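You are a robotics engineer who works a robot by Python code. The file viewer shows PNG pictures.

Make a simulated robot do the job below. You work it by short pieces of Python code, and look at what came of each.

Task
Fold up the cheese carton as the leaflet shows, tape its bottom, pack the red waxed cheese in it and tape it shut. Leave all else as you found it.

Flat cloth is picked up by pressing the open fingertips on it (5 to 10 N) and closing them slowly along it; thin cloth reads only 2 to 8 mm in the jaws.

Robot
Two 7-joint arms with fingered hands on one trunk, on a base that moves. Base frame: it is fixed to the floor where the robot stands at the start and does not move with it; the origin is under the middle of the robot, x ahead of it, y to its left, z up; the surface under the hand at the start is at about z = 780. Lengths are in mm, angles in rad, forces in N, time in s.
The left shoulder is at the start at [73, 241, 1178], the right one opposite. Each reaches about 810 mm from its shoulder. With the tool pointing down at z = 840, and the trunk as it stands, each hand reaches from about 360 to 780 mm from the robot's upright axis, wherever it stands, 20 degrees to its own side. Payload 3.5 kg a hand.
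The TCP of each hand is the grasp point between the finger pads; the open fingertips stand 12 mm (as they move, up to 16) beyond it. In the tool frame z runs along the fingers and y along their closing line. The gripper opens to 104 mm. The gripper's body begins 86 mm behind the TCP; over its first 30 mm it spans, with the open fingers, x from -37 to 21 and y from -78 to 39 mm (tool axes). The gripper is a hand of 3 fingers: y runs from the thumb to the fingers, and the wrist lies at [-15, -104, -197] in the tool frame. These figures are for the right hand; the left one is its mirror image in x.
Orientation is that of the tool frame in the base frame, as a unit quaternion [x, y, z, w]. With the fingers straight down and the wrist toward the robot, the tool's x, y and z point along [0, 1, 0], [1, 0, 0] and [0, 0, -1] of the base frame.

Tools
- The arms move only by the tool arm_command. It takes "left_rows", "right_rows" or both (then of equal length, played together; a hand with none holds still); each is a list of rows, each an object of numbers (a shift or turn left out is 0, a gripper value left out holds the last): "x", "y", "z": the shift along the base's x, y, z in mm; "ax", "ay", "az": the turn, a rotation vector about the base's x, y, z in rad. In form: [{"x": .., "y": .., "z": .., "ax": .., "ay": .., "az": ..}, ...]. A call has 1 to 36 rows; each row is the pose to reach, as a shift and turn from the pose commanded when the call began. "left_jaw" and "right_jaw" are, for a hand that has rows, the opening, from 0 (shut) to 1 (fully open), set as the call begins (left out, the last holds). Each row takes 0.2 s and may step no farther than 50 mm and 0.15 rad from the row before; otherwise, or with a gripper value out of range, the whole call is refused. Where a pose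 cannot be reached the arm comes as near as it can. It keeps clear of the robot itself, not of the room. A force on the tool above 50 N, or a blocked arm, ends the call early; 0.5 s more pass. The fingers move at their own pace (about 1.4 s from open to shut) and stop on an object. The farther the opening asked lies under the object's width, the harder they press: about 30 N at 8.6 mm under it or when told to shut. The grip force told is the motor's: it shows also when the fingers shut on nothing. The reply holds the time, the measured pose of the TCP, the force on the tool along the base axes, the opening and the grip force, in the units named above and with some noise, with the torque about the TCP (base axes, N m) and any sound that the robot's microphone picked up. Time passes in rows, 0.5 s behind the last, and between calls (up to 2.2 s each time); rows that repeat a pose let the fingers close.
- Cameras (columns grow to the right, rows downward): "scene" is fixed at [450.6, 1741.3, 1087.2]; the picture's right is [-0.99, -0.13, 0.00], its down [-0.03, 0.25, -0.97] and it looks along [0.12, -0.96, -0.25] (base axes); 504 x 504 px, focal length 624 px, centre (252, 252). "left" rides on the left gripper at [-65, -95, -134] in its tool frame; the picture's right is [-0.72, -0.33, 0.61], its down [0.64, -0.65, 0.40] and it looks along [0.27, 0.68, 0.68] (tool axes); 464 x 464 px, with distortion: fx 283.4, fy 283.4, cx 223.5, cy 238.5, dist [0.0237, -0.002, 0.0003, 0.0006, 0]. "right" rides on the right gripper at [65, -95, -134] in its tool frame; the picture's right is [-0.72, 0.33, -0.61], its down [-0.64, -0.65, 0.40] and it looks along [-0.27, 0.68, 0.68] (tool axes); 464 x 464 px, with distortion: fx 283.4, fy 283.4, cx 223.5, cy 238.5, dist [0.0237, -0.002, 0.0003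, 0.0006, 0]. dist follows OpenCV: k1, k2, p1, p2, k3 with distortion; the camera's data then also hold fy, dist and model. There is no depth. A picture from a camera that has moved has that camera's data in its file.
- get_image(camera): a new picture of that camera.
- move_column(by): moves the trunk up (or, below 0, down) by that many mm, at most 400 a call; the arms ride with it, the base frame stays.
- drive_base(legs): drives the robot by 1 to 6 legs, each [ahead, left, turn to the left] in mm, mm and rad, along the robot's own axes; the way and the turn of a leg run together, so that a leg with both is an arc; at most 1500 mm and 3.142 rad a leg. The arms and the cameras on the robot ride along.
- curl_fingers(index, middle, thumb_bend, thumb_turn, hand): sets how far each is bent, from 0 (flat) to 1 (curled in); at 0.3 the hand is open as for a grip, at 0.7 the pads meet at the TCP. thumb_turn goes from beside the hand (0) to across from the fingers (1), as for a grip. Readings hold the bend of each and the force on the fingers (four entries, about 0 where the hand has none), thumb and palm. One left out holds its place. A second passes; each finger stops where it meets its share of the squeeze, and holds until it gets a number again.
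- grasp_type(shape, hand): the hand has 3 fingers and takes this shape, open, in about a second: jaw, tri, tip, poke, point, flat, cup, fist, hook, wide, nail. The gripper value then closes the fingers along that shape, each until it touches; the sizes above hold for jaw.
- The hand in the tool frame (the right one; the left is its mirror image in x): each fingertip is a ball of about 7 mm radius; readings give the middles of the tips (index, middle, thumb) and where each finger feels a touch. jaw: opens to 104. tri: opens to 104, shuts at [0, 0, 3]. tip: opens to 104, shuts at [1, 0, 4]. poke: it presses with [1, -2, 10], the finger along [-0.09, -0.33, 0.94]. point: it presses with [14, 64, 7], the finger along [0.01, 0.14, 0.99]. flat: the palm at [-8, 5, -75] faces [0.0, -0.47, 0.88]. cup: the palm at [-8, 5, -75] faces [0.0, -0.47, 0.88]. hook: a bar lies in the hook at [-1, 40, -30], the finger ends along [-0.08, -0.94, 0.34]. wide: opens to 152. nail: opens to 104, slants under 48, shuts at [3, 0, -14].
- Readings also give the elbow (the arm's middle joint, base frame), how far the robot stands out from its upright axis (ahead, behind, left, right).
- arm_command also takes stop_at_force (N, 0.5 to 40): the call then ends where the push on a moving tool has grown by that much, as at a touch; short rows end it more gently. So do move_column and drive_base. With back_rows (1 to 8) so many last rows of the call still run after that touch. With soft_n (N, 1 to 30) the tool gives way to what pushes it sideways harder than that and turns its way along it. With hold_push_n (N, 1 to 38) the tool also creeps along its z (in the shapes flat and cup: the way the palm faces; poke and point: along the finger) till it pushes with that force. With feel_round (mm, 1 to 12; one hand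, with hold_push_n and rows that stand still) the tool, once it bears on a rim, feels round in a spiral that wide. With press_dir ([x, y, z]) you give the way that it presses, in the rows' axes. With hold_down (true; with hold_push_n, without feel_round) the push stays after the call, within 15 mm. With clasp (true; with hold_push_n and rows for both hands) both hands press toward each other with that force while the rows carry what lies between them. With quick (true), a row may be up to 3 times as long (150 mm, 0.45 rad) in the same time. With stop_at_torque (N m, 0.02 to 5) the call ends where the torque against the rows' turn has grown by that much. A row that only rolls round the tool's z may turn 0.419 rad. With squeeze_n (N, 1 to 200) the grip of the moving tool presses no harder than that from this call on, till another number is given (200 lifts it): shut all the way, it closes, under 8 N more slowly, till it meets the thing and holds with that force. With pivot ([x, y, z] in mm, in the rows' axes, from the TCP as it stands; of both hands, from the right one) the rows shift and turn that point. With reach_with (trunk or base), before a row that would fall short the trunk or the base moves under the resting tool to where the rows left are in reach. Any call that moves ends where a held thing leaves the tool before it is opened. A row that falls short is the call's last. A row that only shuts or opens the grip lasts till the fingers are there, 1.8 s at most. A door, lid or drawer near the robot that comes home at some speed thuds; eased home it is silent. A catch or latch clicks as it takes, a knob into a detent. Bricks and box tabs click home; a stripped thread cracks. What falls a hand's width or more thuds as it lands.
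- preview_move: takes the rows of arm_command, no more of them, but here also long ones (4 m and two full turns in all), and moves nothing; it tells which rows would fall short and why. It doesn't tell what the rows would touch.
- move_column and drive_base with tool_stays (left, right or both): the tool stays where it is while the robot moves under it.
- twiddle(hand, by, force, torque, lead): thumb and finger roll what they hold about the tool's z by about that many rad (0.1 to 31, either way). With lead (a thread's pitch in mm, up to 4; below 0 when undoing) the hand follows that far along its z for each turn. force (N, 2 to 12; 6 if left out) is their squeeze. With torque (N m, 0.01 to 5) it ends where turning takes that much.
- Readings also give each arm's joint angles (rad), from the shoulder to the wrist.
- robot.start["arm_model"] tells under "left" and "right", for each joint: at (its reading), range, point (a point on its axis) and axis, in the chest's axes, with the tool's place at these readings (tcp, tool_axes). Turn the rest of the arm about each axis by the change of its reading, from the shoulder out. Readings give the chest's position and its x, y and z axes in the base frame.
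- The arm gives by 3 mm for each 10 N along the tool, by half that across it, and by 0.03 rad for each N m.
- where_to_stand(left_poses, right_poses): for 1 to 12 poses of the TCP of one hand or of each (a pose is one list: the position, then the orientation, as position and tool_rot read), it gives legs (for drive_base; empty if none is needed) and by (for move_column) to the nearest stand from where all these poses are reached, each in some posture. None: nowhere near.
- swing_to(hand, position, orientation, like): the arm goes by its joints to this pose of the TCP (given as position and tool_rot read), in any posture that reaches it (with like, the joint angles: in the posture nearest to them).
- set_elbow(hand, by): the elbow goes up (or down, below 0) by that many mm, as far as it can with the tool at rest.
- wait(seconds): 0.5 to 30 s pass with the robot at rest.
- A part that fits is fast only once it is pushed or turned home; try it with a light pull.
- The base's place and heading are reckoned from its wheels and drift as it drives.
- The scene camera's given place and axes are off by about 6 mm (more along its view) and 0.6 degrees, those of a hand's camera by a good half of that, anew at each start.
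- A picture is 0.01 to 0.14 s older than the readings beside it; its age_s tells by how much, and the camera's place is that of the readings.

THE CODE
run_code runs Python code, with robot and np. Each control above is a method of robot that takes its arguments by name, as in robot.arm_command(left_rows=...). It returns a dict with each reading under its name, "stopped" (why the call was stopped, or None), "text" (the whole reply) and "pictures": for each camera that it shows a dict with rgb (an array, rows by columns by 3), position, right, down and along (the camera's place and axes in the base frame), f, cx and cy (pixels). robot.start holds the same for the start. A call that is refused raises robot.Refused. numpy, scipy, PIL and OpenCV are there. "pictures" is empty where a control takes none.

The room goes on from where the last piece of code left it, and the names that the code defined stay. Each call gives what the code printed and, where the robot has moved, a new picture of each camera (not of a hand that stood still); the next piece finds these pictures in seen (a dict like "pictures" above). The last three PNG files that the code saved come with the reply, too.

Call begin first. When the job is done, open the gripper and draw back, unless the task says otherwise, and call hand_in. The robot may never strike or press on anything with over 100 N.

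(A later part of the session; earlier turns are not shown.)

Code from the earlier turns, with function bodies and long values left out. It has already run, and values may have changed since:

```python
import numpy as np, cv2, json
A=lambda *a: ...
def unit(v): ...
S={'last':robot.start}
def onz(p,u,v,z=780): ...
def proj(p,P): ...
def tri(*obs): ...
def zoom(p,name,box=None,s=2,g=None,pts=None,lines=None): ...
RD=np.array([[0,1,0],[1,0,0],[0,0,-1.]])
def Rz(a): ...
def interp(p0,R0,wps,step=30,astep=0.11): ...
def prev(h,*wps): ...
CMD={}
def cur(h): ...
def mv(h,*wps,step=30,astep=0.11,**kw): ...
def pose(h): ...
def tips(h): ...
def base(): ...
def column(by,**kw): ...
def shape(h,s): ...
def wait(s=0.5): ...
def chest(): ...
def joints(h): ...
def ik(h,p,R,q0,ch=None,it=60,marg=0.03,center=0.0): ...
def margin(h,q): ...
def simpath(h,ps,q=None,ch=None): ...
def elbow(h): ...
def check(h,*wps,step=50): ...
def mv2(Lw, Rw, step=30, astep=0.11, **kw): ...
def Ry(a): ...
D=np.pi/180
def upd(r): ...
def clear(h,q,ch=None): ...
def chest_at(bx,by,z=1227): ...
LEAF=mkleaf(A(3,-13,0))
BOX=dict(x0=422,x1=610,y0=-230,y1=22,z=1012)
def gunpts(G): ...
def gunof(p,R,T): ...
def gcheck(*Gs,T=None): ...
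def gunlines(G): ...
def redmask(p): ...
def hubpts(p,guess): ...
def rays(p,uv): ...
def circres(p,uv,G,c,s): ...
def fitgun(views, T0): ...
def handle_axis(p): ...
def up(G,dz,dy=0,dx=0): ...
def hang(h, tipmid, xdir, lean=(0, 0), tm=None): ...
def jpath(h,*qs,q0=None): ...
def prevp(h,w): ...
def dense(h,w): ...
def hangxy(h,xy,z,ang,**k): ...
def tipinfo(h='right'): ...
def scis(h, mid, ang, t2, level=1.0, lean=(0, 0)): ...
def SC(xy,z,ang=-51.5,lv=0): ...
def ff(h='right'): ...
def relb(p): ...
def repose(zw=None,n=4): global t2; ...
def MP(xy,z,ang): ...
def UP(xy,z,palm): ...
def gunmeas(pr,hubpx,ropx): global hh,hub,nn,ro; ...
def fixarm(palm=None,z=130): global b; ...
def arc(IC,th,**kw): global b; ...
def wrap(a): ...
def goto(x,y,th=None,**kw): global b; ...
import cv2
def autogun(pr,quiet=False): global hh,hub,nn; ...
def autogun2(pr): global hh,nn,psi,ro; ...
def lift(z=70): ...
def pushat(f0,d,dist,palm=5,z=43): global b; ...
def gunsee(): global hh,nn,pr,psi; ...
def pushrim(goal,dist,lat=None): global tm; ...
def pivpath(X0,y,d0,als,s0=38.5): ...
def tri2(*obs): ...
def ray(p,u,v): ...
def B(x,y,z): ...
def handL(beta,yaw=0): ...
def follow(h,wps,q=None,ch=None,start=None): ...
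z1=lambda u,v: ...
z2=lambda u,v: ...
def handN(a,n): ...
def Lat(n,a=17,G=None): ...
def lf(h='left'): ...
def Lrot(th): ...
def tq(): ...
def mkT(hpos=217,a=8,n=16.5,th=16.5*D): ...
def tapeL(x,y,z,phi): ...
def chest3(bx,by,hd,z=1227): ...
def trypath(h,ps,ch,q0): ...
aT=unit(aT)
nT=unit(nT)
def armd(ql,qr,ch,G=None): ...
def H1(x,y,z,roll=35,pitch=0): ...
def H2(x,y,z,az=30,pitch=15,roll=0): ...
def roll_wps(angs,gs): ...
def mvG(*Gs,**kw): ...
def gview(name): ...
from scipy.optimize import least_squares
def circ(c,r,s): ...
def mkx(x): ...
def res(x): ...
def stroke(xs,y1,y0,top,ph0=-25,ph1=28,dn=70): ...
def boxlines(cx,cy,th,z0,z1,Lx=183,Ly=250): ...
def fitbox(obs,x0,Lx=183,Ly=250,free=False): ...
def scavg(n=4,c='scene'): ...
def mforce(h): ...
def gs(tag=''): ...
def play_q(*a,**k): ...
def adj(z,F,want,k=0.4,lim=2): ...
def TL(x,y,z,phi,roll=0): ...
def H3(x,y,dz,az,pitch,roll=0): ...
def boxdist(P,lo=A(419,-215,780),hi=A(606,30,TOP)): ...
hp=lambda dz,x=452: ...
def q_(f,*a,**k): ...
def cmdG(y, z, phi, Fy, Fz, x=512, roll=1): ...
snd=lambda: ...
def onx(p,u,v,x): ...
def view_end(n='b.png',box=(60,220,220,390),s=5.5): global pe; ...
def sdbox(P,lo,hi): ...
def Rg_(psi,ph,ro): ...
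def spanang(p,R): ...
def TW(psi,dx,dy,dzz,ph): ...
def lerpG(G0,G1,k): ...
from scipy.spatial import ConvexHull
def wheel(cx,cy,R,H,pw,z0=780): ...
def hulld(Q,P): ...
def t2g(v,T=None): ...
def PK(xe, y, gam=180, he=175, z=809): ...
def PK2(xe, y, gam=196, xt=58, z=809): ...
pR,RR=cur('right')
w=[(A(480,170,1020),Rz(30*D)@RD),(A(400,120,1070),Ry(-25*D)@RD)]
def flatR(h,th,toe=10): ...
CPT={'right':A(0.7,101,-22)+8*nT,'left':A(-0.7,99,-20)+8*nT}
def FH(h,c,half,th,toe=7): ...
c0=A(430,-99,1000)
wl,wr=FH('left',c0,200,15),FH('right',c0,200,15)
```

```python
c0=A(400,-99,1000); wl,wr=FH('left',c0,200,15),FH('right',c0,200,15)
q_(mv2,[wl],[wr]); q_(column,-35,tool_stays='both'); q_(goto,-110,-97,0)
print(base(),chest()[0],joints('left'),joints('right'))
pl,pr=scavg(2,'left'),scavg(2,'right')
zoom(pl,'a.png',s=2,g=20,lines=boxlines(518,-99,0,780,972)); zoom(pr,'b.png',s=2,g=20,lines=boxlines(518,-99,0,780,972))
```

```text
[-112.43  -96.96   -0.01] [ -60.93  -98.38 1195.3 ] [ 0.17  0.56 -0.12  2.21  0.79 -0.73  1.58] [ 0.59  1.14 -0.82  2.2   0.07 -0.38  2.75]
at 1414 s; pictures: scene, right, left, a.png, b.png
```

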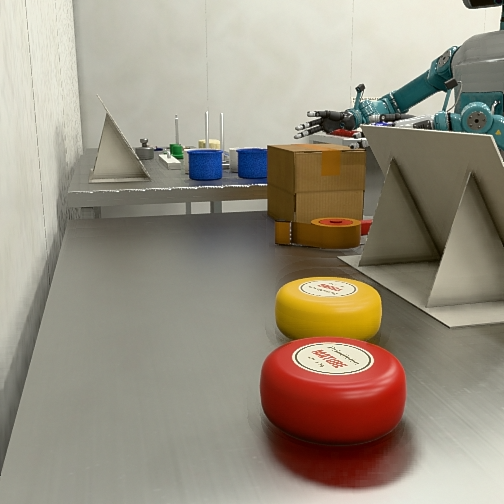

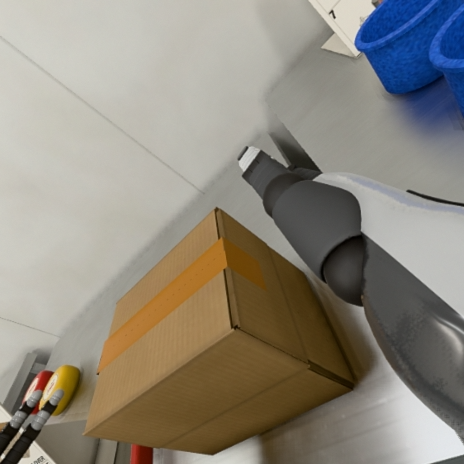

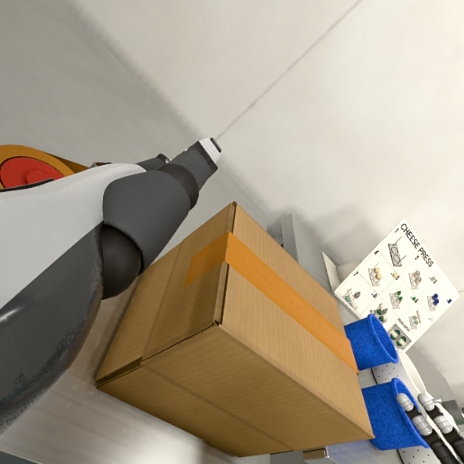

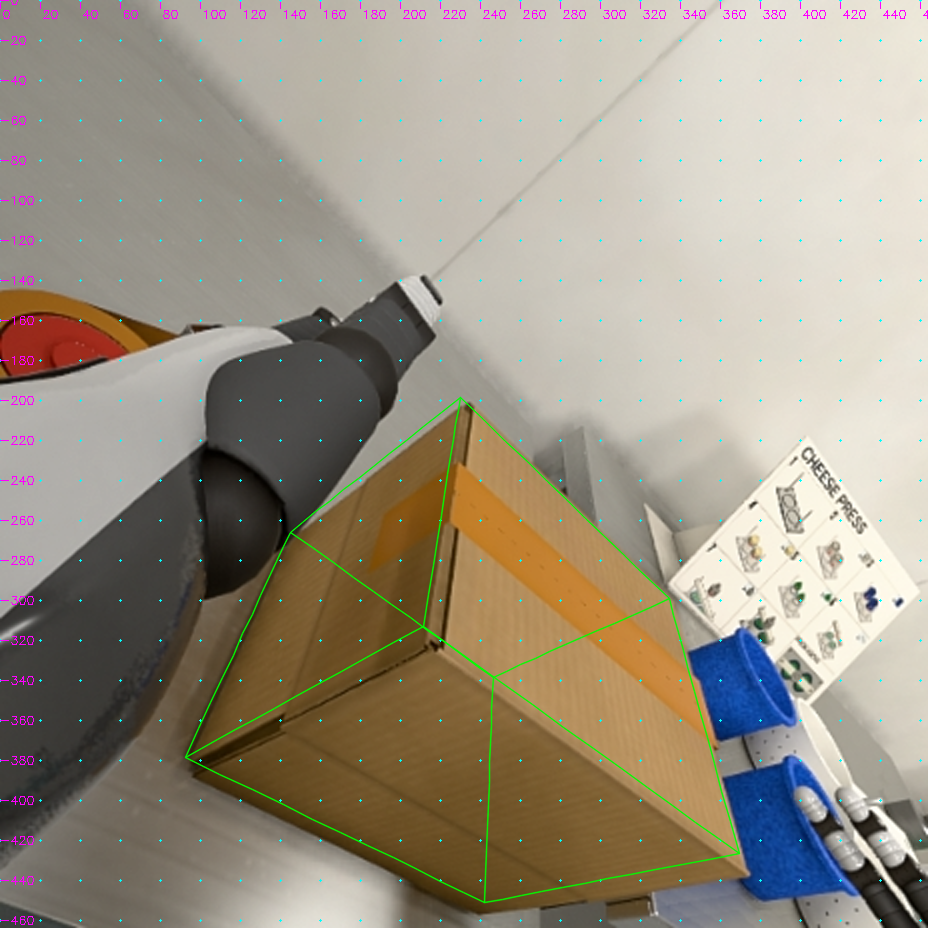

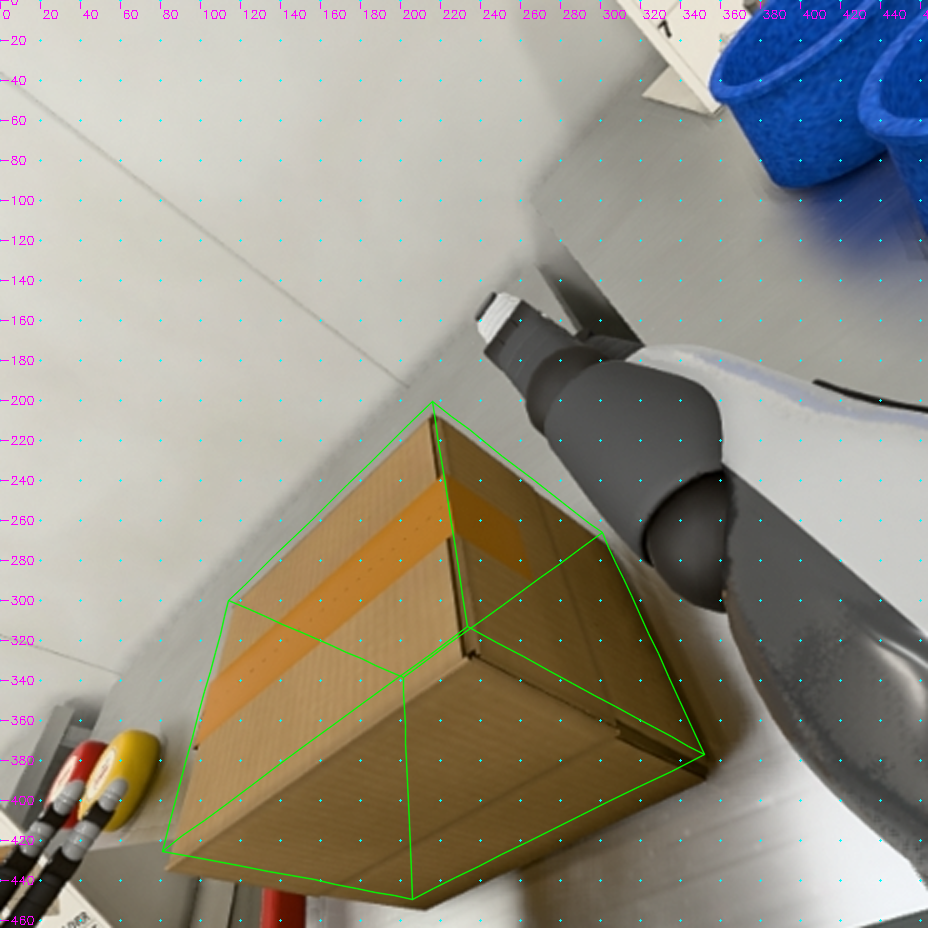

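```python
ob=[(pl,(-1,1,971),(217,323)),(pl,(1,1,971),(233,202)),(pl,(-1,1,780),(95,388)),(pl,(-1,-1,971),(374,437)),(pl,(-1,-1,780),(240,456)),
(pr,(-1,-1,971),(235,328)),(pr,(1,-1,971),(217,208)),(pr,(-1,-1,780),(355,389)),(pr,(-1,1,971),(83,434)),(pr,(-1,1,780),(212,455))]
x=fitbox(ob,[518,-99,0]); fitbox(ob[:5],[518,-99,0]); fitbox(ob[5:],[518,-99,0])
r=upd(robot.set_elbow(hand='right',by=-110)); CMD.clear(); print(joints('right'),elbow('right'),elbow('left'))
BX,BY,BT=x
for h in('left','right'):
    wp=[FH(h,c,hf,th) for c,hf,th in(([BX,BY,922],150,5),([BX,BY,975],125,5),([BX,BY,975],125,50),([BX,BY,975],125,95),([BX,BY,872],125,95),([BX,BY,872],150,5))]
    o=simpath(h,interp(*cur(h),wp,60,0.25)); print(h,[(int(x[1]+100*x[2]),round(margin(h,x[0]),1)) for x in o])
    print(prev(h,*interp(*cur(h),wp,150,0.5))['text'].split('\n')[0])
```

```text
fit [ 508.53 -101.93] -0.66 [] res [-6.5 -0.2 -2.2  1.6 -4.9 -1.5 -1.8  1.7  2.3  4.7  2.6 -4.5  2.  -5.1  3.  -2.9 -2.8 -1.2 -5.1  0.5]
fit [ 511.78 -105.61] -0.06 [] res [-2.   0.6 -0.7  2.2 -0.4 -1.6 -1.  -1.6  4.6  1.8]
fit [507.56 -99.84] -1.03 [] res [ 0.5 -0.9  1.3 -3.6  1.6 -0.2 -4.1 -0.2 -6.3  1.2]
[ 0.2   0.71 -0.21  2.2   0.76 -0.61  1.73] [  -1.99 -532.5   960.6 ] [ -2.01 299.95 936.7 ]
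left [(0, 0.5), (0, 0.7), (0, 0.5), (0, 0.4), (0, 0.4), (0, 0.5), (0, 0.5), (0, 0.4), (0, 0.3), (0, 0.3), (0, 0.3), (0, 0.4), (0, 0.5), (0, 0.7), (0, 0.9), (0, 0.8), (0, 0.7), (0, 0.7), (0, 0.7), (0, 0.8)]
every row is in reach
right [(0, 0.5), (0, 0.7), (0, 0.5), (0, 0.5), (0, 0.4), (0, 0.5), (0, 0.5), (0, 0.4), (0, 0.4), (0, 0.3), (0, 0.3), (0, 0.4), (0, 0.5), (0, 0.7), (0, 0.9), (0, 0.9), (0, 0.7), (0, 0.7), (0, 0.7), (0, 0.8)]
every row is in reach
at 1416 s; pictures: scene
```

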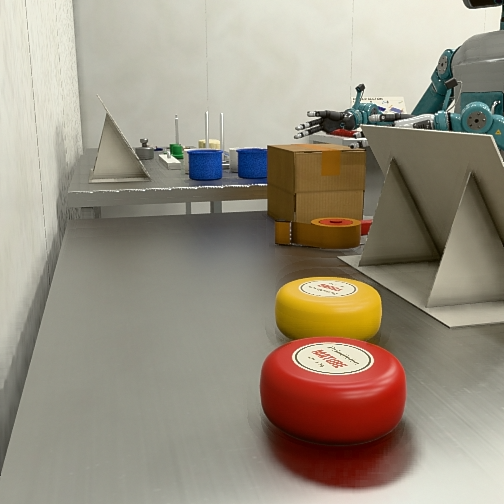

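```python
s_=least_squares(lambda x:np.concatenate([proj(p,A(x[0],x[1],z)+Rz(x[2])@A(a*x[3]/2,b_*x[4]/2,0))[0]-A(u) for p,(a,b_,z),u in ob]),[510,-100,0,183,250]); print(s_.x,np.round(s_.fun,1))
BX,BY=510,-102
def two(c,hf,th,**kw): return q_(mv2,[FH('left',c,hf,th)],[FH('right',c,hf,th)],**kw)
def f2(): 
    L=S['last']; print('L',np.round(mforce('left'),1),L['left_finger forces'],'R',np.round(mforce('right'),1),L['right_finger forces'],'tips',np.round(tips('left')[:2].mean(0),1),np.round(tips('right')[:2].mean(0),1))
two([BX-60,BY,960],160,5); two([BX,BY,922],140,2)
for hf in(128,124,121,118,115):
    two([BX,BY,922],hf,2,step=3,hold=3); f2()
    if abs(mforce('left')[1])>6: break
```

```text
[ 509.18 -101.93   -0.01  184.34  240.7 ] [-2.3  2.8  0.3  3.5 -1.3  0.3 -3.9  0.2  0.1  3.7 -1.6 -1.6 -0.5 -3.3 -0.7 -1.2 -0.8 -2.7 -2.9 -0.5]
L [0.1 0.1 0. ] [0.1, 0.0, 0.0, 0.1, 0.0, 0.0] R [-0.  -0.1 -0.2] [0.0, 0.1, 0.0, 0.0, 0.1, 0.0] tips [509.6  33.5 922.4] [ 508.6 -237.6  922.5]
L [-0.2  0.2 -0.3] [0.1, 0.1, 0.0, 0.0, 0.0, 0.1] R [-0.  -0.4 -0.1] [0.1, 0.6, 0.1, 0.0, 0.0, 0.1] tips [510.1  30.7 923.3] [ 510.1 -233.   921.9]
L [-0.   1.4  0. ] [0.0, 1.1, 0.0, 0.1, 0.1, 0.1] R [-0.3 -0.7  0.2] [0.4, 0.5, 0.0, 0.0, 0.0, 0.0] tips [509.5  28.8 922.7] [ 510.5 -231.8  921.4]
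L [-0.1  2.   0. ] [1.1, 1.8, 0.0, 0.0, 0.1, 0.0] R [-0.1 -1.9  0.1] [0.2, 2.4, 0.0, 0.0, 0.0, 0.0] tips [512.2  28.9 923.5] [ 508.2 -230.6  922.3]
L [-0.3  5.3  0. ] [1.9, 3.5, 0.0, 0.0, 0.1, 0.1] R [ 0.3 -4.6 -0.1] [1.4, 4.1, 0.1, 0.0, 0.0, 0.0] tips [512.9  28.6 922.8] [ 510.4 -228.2  921.4]
at 1426 s; pictures: scene, right, left
```

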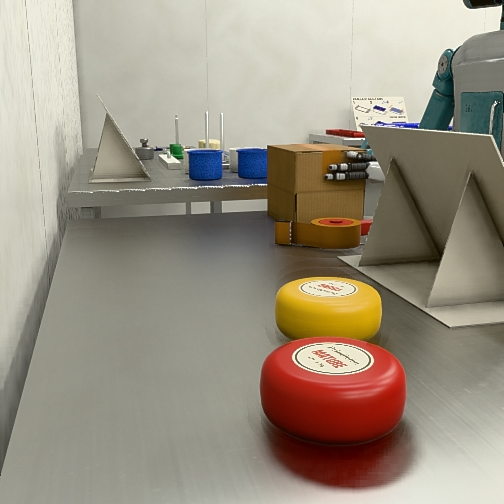

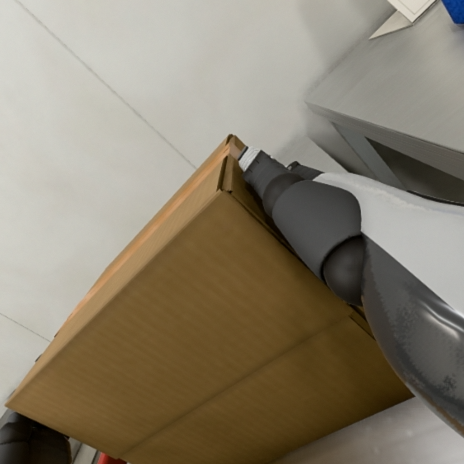

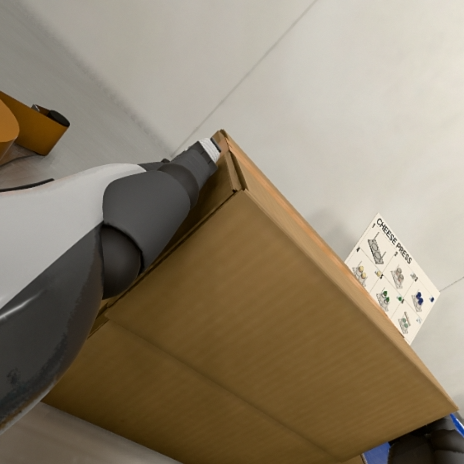

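```python
HF=111.5
two([BX,BY,922],HF,2,step=3,hold=3); f2()
two([BX,BY,945],HF,2,step=6,hold=3); f2()
for z,th in((975,10),(985,45)):
    two([BX,BY,z],HF,th,step=10,astep=0.07,hold=3); f2()
```

```text
L [0.4 8.2 0.4] [3.0, 5.8, 0.1, 0.1, 0.1, 0.1] R [ 0.5 -8.   0.5] [3.1, 5.9, 0.0, 0.0, 0.0, 0.0] tips [512.1  27.2 921.4] [ 510.2 -228.2  921.4]
L [-0.   9.8 -0.7] [2.6, 6.2, 0.0, 0.1, 0.1, 0.1] R [-0.4 -9.9 -0.6] [2.3, 6.5, 0.0, 0.0, 0.1, 0.1] tips [509.2  27.  942.8] [ 510.6 -230.6  944. ]
L [ 0.2  9.7 -0.4] [3.1, 7.2, 0.0, 0.0, 0.1, 0.0] R [-0.  -9.4 -0.7] [3.6, 6.6, 0.0, 0.1, 0.0, 0.0] tips [510.5  29.7 973.8] [ 510.2 -227.7  974.6]
L [-0.1 10.4 -0.8] [4.0, 4.0, 0.0, 0.0, 0.1, 0.0] R [ -0.  -10.4  -0.7] [0.6, 7.5, 0.0, 0.1, 0.0, 0.0] tips [510.1  27.8 986.3] [ 509.9 -230.4  984.6]
at 1435 s; pictures: scene, right, left
```

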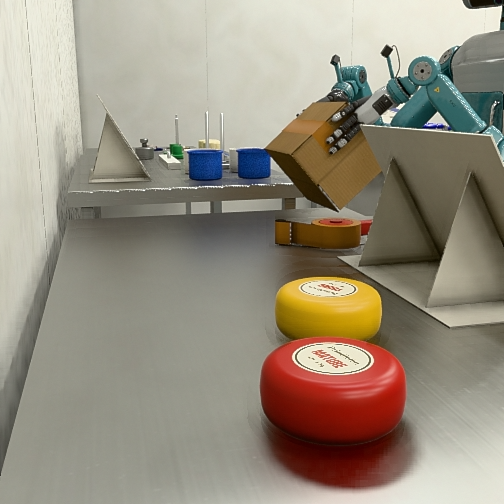

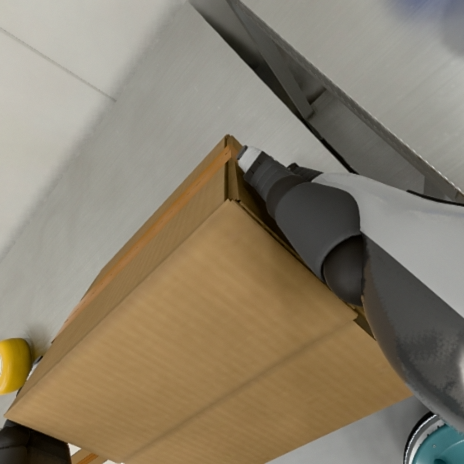

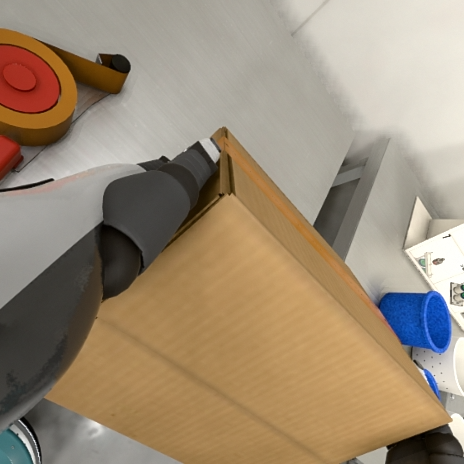

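```python
two([BX+10,BY,975],HF,92,step=10,astep=0.07,hold=2); f2()
two([BX+10,BY,885],HF,92,step=12,hold=3); f2()
for z in(877,873,870):
    two([BX+10,BY,z],HF,92,step=3,hold=3); f2()
    if mforce('left')[2]+mforce('right')[2]>0.5: break
s=scavg(2); zoom(s,'a.png',box=(230,80,400,260),s=5)
```

```text
L [ 0.5  9.7 -0.7] [4.1, 6.0, 0.1, 0.0, 0.0, 0.0] R [ -0.2 -10.   -0.9] [2.5, 7.5, 0.0, 0.1, 0.0, 0.0] tips [517.8  29.1 973.4] [ 517.1 -227.6  973.5]
L [ 0.2 10.2 -0.5] [3.4, 6.4, 0.0, 0.0, 0.0, 0.0] R [ -0.  -10.1  -1.2] [2.1, 7.7, 0.1, 0.1, 0.0, 0.1] tips [517.   28.5 884. ] [ 520.1 -228.8  884.5]
L [ 0.2  9.5 -0.8] [2.9, 6.8, 0.0, 0.0, 0.1, 0.0] R [ 0.1 -9.6 -0.4] [1.6, 8.0, 0.0, 0.0, 0.0, 0.0] tips [518.1  28.4 875.7] [ 517.8 -228.6  875.6]
L [-0.1  9.8 -0.6] [2.7, 7.4, 0.0, 0.0, 0.0, 0.1] R [ 0.1 -9.9 -0.2] [3.9, 6.2, 0.0, 0.0, 0.0, 0.0] tips [517.9  29.  872.1] [ 520.1 -226.5  872.3]
L [-0.1  9.6 -0.2] [2.0, 7.5, 0.0, 0.0, 0.0, 0.0] R [ 0.1 -8.   2.4] [0.4, 7.7, 0.1, 0.0, 0.0, 0.0] tips [518.4  30.  870.4] [ 518.8 -229.8  868.6]
at 1445 s; pictures: scene, right, left, a.png
```

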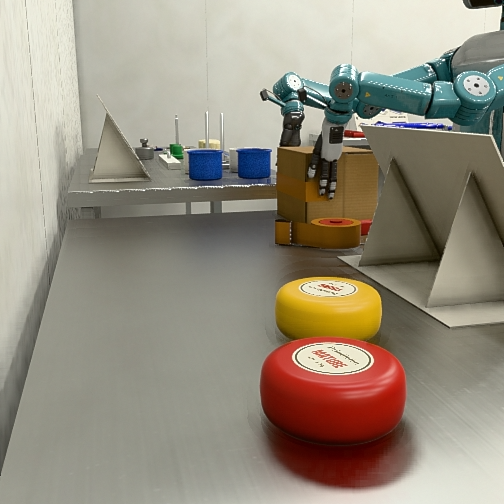

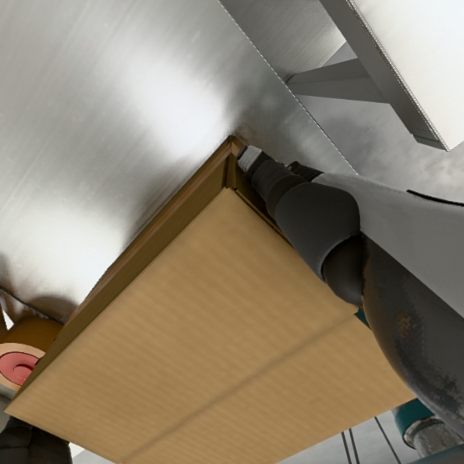

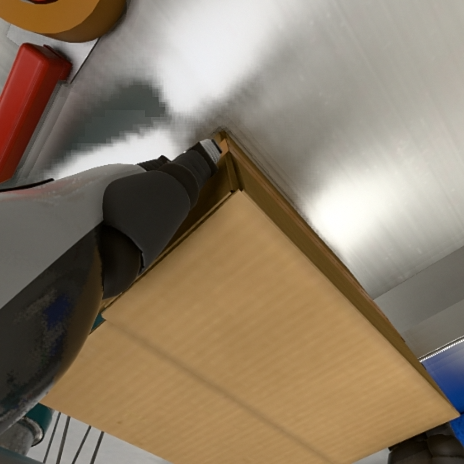

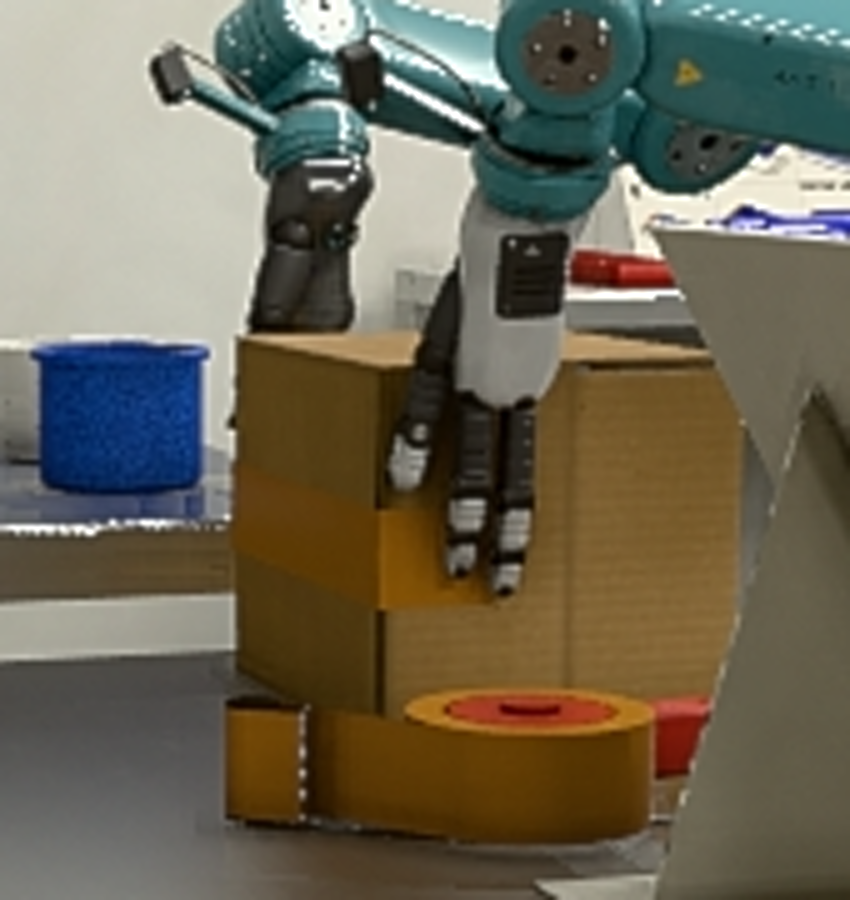

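```python
def two(c,hf,th,toe=7,**kw): return q_(mv2,[FH('left',c,hf,th,toe)],[FH('right',c,hf,th,toe)],**kw)
two([BX+10,BY,872],128,92,step=5); two([BX+10,BY,880],152,92,step=10); f2()
two([BX+10,BY,880],152,2,toe=10); f2()
two([BX+12,BY,873],130,2,toe=10,step=10)
for hf in(122,116,111.5):
    two([BX+12,BY,873],hf,2,toe=10,step=3,hold=3); f2()
```

```text
L [ 0.8  0.7 -0.2] [0.0, 0.0, 0.0, 0.0, 0.0, 0.1] R [-0.4  0.1  0.5] [0.0, 0.1, 0.0, 0.1, 0.1, 0.0] tips [519.4  61.  878. ] [ 519.4 -260.8  879.9]
L [0.2 1.  0.3] [0.1, 0.1, 0.0, 0.1, 0.0, 0.0] R [ 0.5 -0.1 -0.3] [0.0, 0.0, 0.1, 0.0, 0.0, 0.0] tips [521.3  59.5 881.6] [ 520.2 -261.9  880.4]
L [-0.1 -0.2 -0. ] [0.0, 0.1, 0.1, 0.0, 0.0, 0.0] R [-0.1 -0.2  0.1] [0.1, 0.2, 0.0, 0.0, 0.1, 0.0] tips [523.4  30.7 873.7] [ 522.5 -233.5  872.8]
L [-0.   3.4  0.3] [1.2, 2.8, 0.0, 0.0, 0.0, 0.0] R [-0.5 -3.5  0.8] [0.5, 3.0, 0.0, 0.1, 0.0, 0.1] tips [526.2  28.7 873.5] [ 522.  -229.7  872.6]
L [-0.2  8.3  0.1] [3.2, 5.3, 0.0, 0.0, 0.1, 0.0] R [ 0.3 -8.3  1.2] [3.1, 5.7, 0.0, 0.0, 0.0, 0.0] tips [527.3  27.  873.4] [ 523.9 -230.4  872.9]
at 1456 s; pictures: scene, right, left
```

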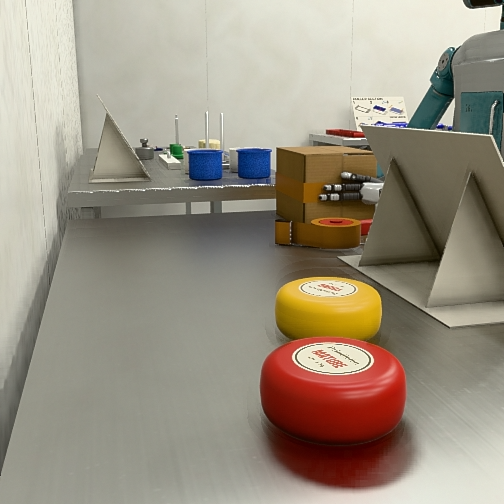

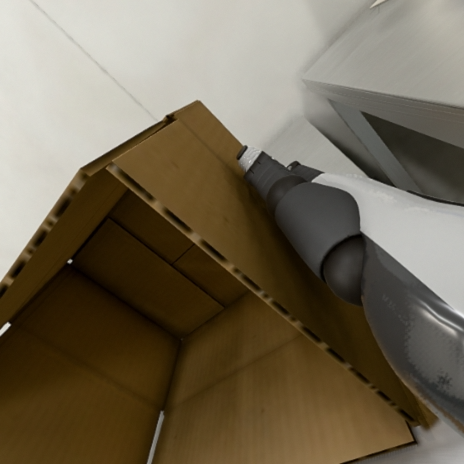

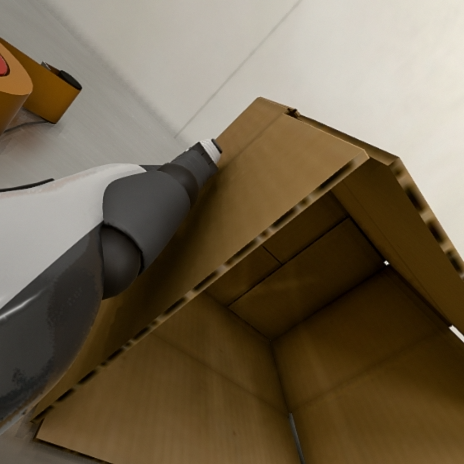

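```python
two([BX+12,BY,915],111,2,toe=10,step=8,hold=2); f2()
two([BX,BY,935],111,47,toe=10,step=10,astep=0.07,hold=2); f2()
two([490,-90,925],111,92,toe=10,step=10,astep=0.07,hold=2); f2()
two([490,-90,846],111,92,toe=10,step=10,hold=3); f2()
for z in(838,834,831,828,825):
    two([490,-90,z],111,92,toe=10,step=3,hold=3); f2()
    if mforce('left')[2]+mforce('right')[2]>0.5: break
s=scavg(2); zoom(s,'a.png',box=(230,80,400,260),s=5)
```

```text
L [ 0.1  9.1 -0.7] [0.8, 8.4, 0.0, 0.1, 0.0, 0.0] R [-0.2 -9.  -0.3] [3.0, 6.3, 0.0, 0.1, 0.1, 0.1] tips [523.3  28.4 912.4] [ 522.  -230.6  912.7]
L [-0.2 10.3 -0.6] [0.1, 9.3, 0.0, 0.0, 0.0, 0.1] R [-0.  -9.8 -0.8] [1.3, 8.1, 0.0, 0.1, 0.1, 0.1] tips [510.9  29.2 933.1] [ 509.8 -228.1  934.2]
L [-0.2  9.8 -0.6] [0.3, 8.9, 0.0, 0.0, 0.1, 0.0] R [ -0.  -10.   -0.3] [0.0, 9.1, 0.0, 0.0, 0.0, 0.0] tips [489.2  38.6 923.6] [ 489.6 -219.6  922.3]
L [ 0.1  9.4 -0.8] [0.0, 9.6, 0.1, 0.1, 0.0, 0.0] R [-0.  -9.6 -0.6] [0.5, 9.3, 0.1, 0.0, 0.0, 0.0] tips [487.7  39.3 844.5] [ 488.5 -219.5  844.1]
L [ 0.2 10.3 -0.4] [0.9, 9.5, 0.0, 0.0, 0.0, 0.0] R [  0.2 -10.4  -0.7] [1.1, 9.4, 0.1, 0.0, 0.0, 0.1] tips [487.4  40.8 836.2] [ 489.4 -217.5  836.5]
L [-0.2 10.5 -0.7] [0.1, 9.4, 0.1, 0.1, 0.0, 0.1] R [ -0.1 -10.1  -0.3] [0.5, 8.8, 0.1, 0.0, 0.1, 0.0] tips [489.7  39.8 831.6] [ 488.3 -217.4  833.7]
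L [-0.   9.8  1.5] [0.4, 9.5, 0.0, 0.1, 0.0, 0.0] R [ -0.1 -10.1   0.6] [1.4, 9.3, 0.1, 0.0, 0.1, 0.0] tips [488.   40.9 829.1] [ 487.7 -217.3  830. ]
at 1472 s; pictures: scene, right, left, a.png
```

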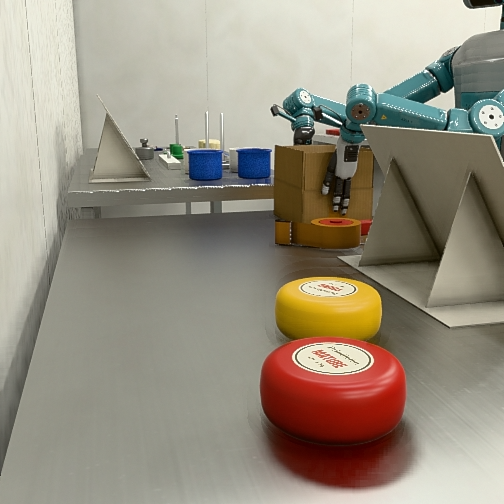

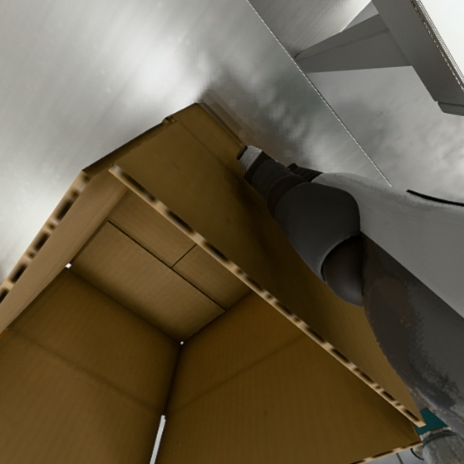

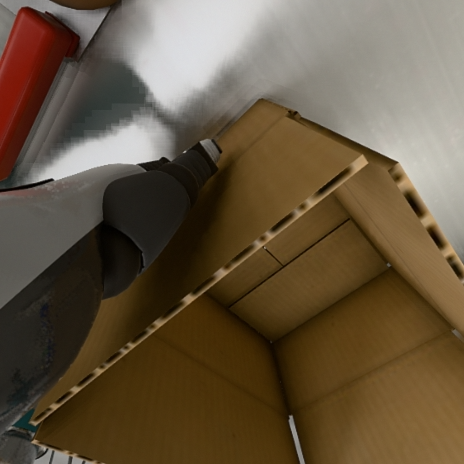

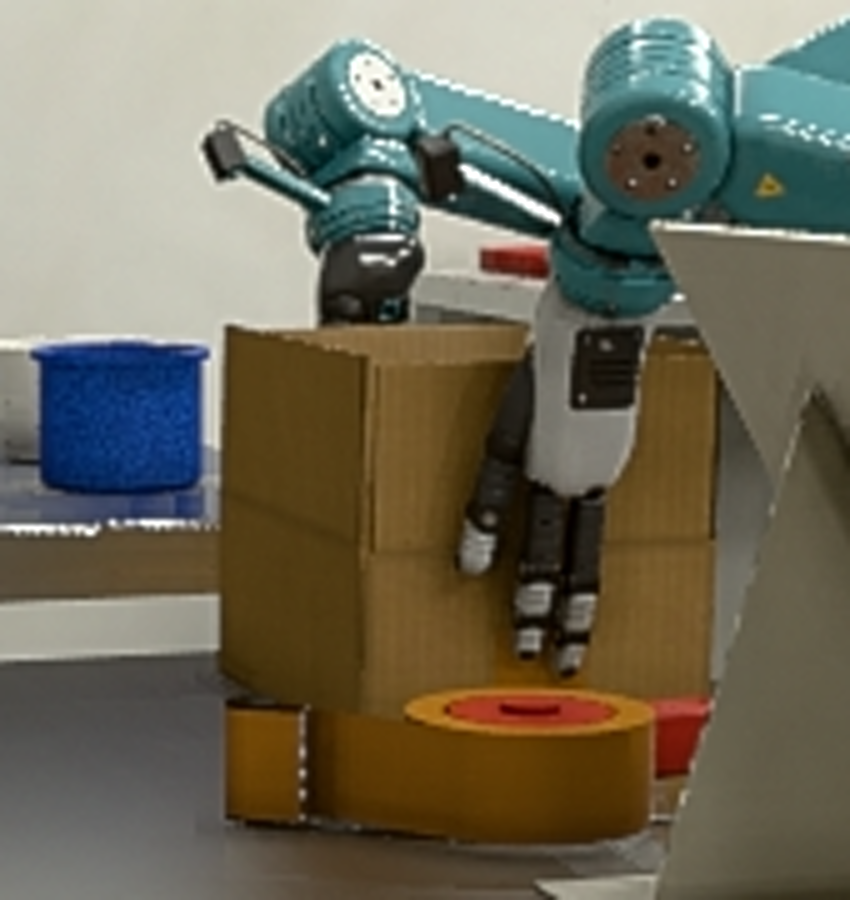

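```python
two([490,-90,832],128,92,toe=10,step=5); two([490,-90,840],150,92,toe=10,step=10)
two([480,-90,1010],155,80,toe=8); two([450,-97,1100],170,35,toe=7); f2()
pl,pr=scavg(2,'left'),scavg(2,'right'); zoom(pl,'a.png',s=2,g=20,lines=boxlines(490,-90,0,780,972,184,242))
q_(goto,-250,-97,0); q_(goto,-250,960,0); print(base(),tips('left')[0],tips('right')[0])
```

```text
L [ 0.5  1.1 -0.6] [0.0, 0.0, 0.0, 0.0, 0.0, 0.1] R [-0.6  0.6 -0.6] [0.0, 0.1, 0.1, 0.1, 0.1, 0.1] tips [ 453.5   83.8 1097.9] [ 452.3 -273.7 1098.8]
[-253.93  947.07   -0.01] [ 310.97 1131.08 1109.51] [ 312.09  772.52 1111.62]
at 1487 s; pictures: scene, right, left, a.png
```

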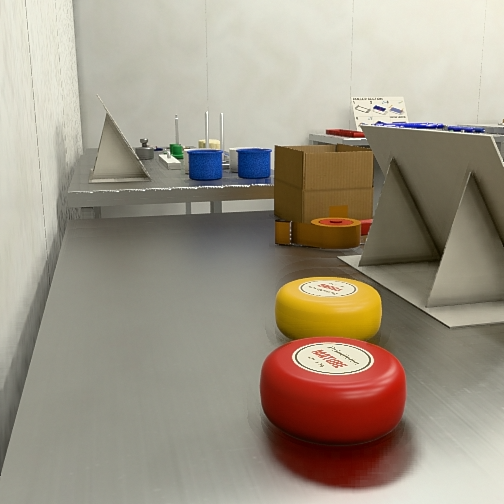

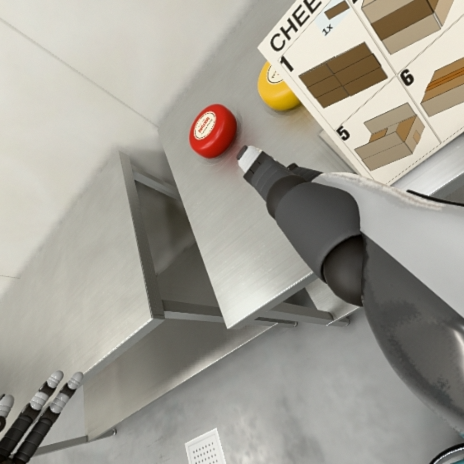

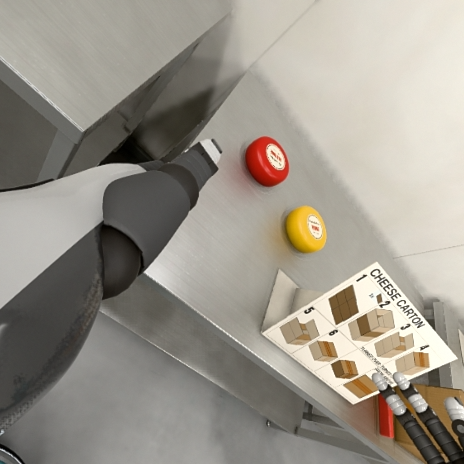

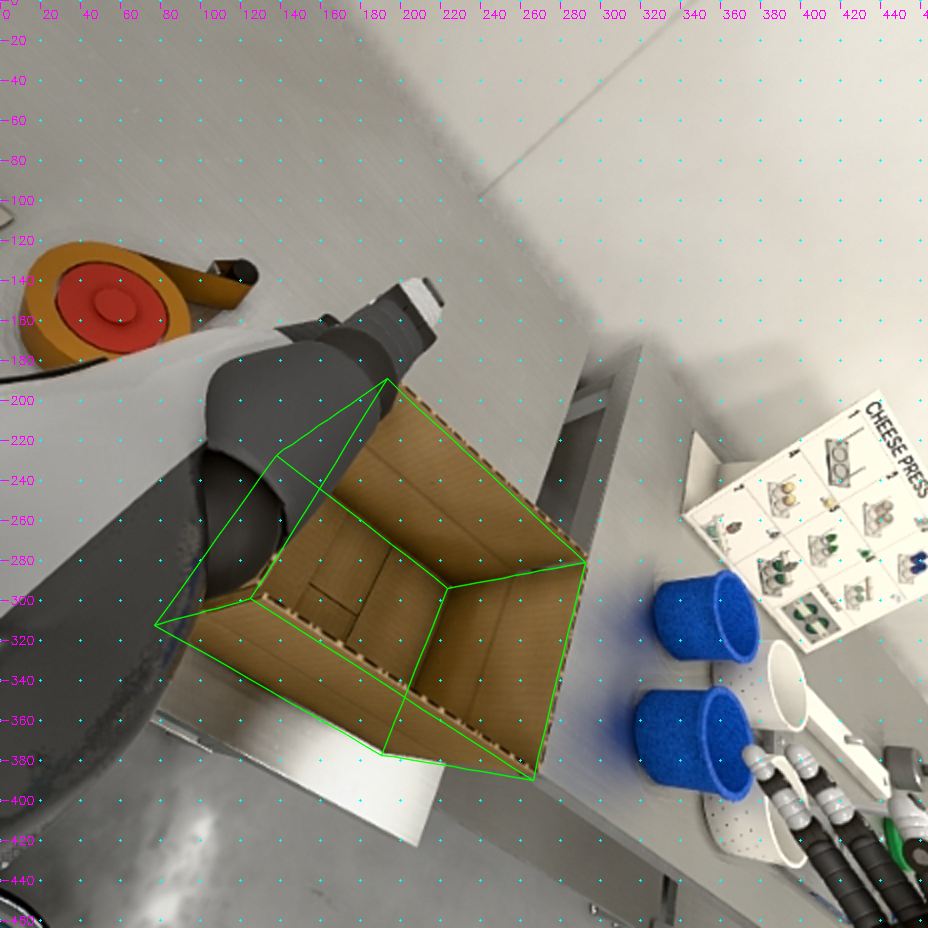

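```python
pl,pr=scavg(3,'left'),scavg(3,'right')
def redfit(ps,x0):
    obs=[]
    for p in ps:
        im=p['rgb'].astype(float); m=((im[...,0]>1.9*im[...,1])&(im[...,0]>1.9*im[...,2])&(im[...,0]>50)).astype(np.uint8)
        c=proj(p,A(x0[0],x0[1],812))[0]; n,lab,st,cen=cv2.connectedComponentsWithStats(m)
        i=1+np.argmin(np.linalg.norm(cen[1:]-c,axis=1)+1e4*(st[1:,4]<100)); P=np.argwhere(lab==i)[:,::-1].astype(float); obs.append((p,P[ConvexHull(P).vertices]))
    f=least_squares(lambda x:np.concatenate([hulld(proj(p,wheel(x[0],x[1],x[2],x[3],5)),P)+0.5 for p,P in obs]+[[(x[2]-70)/3,(x[3]-65)/3]]),[x0[0],x0[1],70,65],diff_step=1e-3,loss='soft_l1')
    print('cheese',np.round(f.x,1),'rms',round(f.fun.std(),2)); return f.x
CH=redfit([pl,pr],[837,925]); redfit([pl],[837,925])
print('yellow',tri((pl,311,226),(pr,277,72)))
print('table corner',onz(pr,228,328,780),onz(pl,143,271,780),'far',onz(pr,158,125,780))
print('leaflet base',onz(pl,279,268,782),onz(pl,262,334,782),'top',tri((pl,377,262),(pr,258,48)))
print('neighbour corner',tri((pl,83,132),(pr,152,319)))
zoom(pl,'a.png',box=(200,110,400,360),s=3.6,g=20)
```

```text
cheese [854.  888.8  71.9  61.4] rms 1.84
cheese [858.1 891.4  71.6  68. ] rms 0.33
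yellow (array([770.26, 676.66, 838.81]), [1.5, 1.5])
table corner [ 365.75 1087.09  780.  ] [ 373.09 1025.07  780.  ] far [1169.16 1061.45  780.  ]
leaflet base [611.47 699.19 782.  ] [417.43 693.5  782.  ] top (array([ 561.9 ,  699.91, 1044.35]), [5.5, 5.5])
neighbour corner (array([ 476.94, 1249.22,  840.22]), [5.5, 5.5])
at 1487 s; pictures: a.png
```

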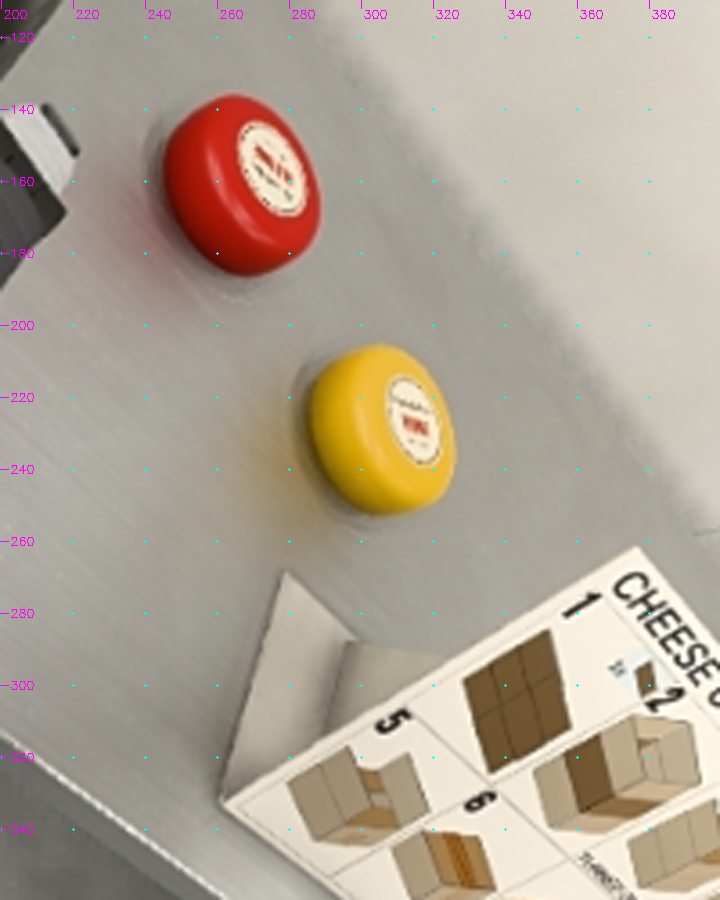

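```python
LEAF0=LEAF
from scipy.spatial import cKDTree
def setleaf(y0,y1,xb=417):
    global LEAF
    P=[A(xb+(562-417)*k,y,785+(1047-785)*k) for k in np.linspace(0,1,16) for y in np.arange(y0,y1+1,(y1-y0)/22)]+[A(x,y,783) for x in np.arange(xb,xb+200,20) for y in(y0,y1)]
    LEAF=cKDTree(np.array(P))
setleaf(290,702); BOX.update(x0=398,x1=582,y0=-211,y1=31,z=975)
def palmdown(h,c,th,yaw=0):
    a=A(np.cos(th*D),0,-np.sin(th*D)); nn=A(-np.sin(th*D),0,-np.cos(th*D))
    Bw=Rz(yaw*D)@np.array([a,nn,np.cross(a,nn)]).T; Bt=np.array([unit(aT),unit(nT),np.cross(unit(aT),unit(nT))]).T
    R=Bw@Bt.T; return A(c)-R@CPT[h],R
b=base()
wr=FH('right',[b[0]+520,b[1]-60,1200],170,10); check('right',wr)
wl=palmdown('left',[b[0]+640,b[1]+170,1000],30); check('left',wl)
ch=chest3(25,760,0,1195); q0=ik('left',*wl,joints('left'),center=0.2)[0]
o=trypath('left',[palmdown('left',c,th) for c,th in(([700,920,950],30),([845,890,846],30),([845,890,825],30),([650,920,825],30))],ch,q0); print([(int(x[1]+100*x[2]),round(margin('left',x[0]),2),clear('left',x[0],ch)[:2]) for x in o])
```

```text
right maxerr 16.7 0.039 margin 0.03 clear leaf/table [297 999 580] q [ 0.46  0.91  0.16  2.48  1.13 -1.02  1.95] elbow [ -99.26  465.34 1031.37]
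    right hand would fall short: row 1 (row 1: joint 4 at its end (1 is at the shoulder); short by 36.0 mm and 0.14 rad; the last pose is in reach with the trunk moved by 100.0 mm; with reach_with the robot looks for a place from which the rows are in reach)
left maxerr 0.0 0.0 margin 0.24 clear leaf/table [ 426  999 1022] q [ 1.49  0.75 -1.31  1.92  0.91 -1.47  1.13] elbow [  53.59 1372.32 1150.2 ]
    every row is in reach
[(0, 0.69, (134, 192)), (4, 0.16, (141, 89)), (13, 0.3, (144, 64)), (0, 0.73, (129, 67))]
at 1487 s; pictures: scene
```

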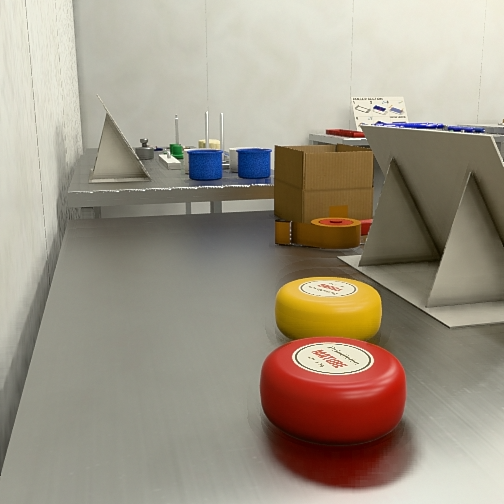

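```python
wr=FH('right',[b[0]+570,b[1]-60,1200],170,10)
q_(mv2,[wl],[wr]); q_(goto,-60,760,0); q_(goto,50,760,0); print(base(),elbow('right'),elbow('left'),clear('right',joints('right')))
w=[palmdown('left',[780,890,930],30)]; check('left',*w); q_(mv,'left',*w)
pl=scavg(3,'left'); CH=redfit([pl],CH[:2]); zoom(pl,'a.png',s=2,pts=wheel(*CH,5)[::37])
```

```text
[ 49.27 761.26  -0.  ] [ 223.42  288.42 1032.  ] [ 354.08 1162.83 1095.8 ] (134, 306, 255)
left maxerr 0.0 0.0 margin 0.49 clear leaf/table [ 98 172 769] q [ 1.32  0.43 -1.2   1.4   0.72 -1.31  0.92] elbow [ 389.57 1103.05 1096.41]
    every row is in reach
cheese [838.8 886.9  69.3  72.5] rms 1.22
at 1496 s; pictures: scene, right, left, a.png
```

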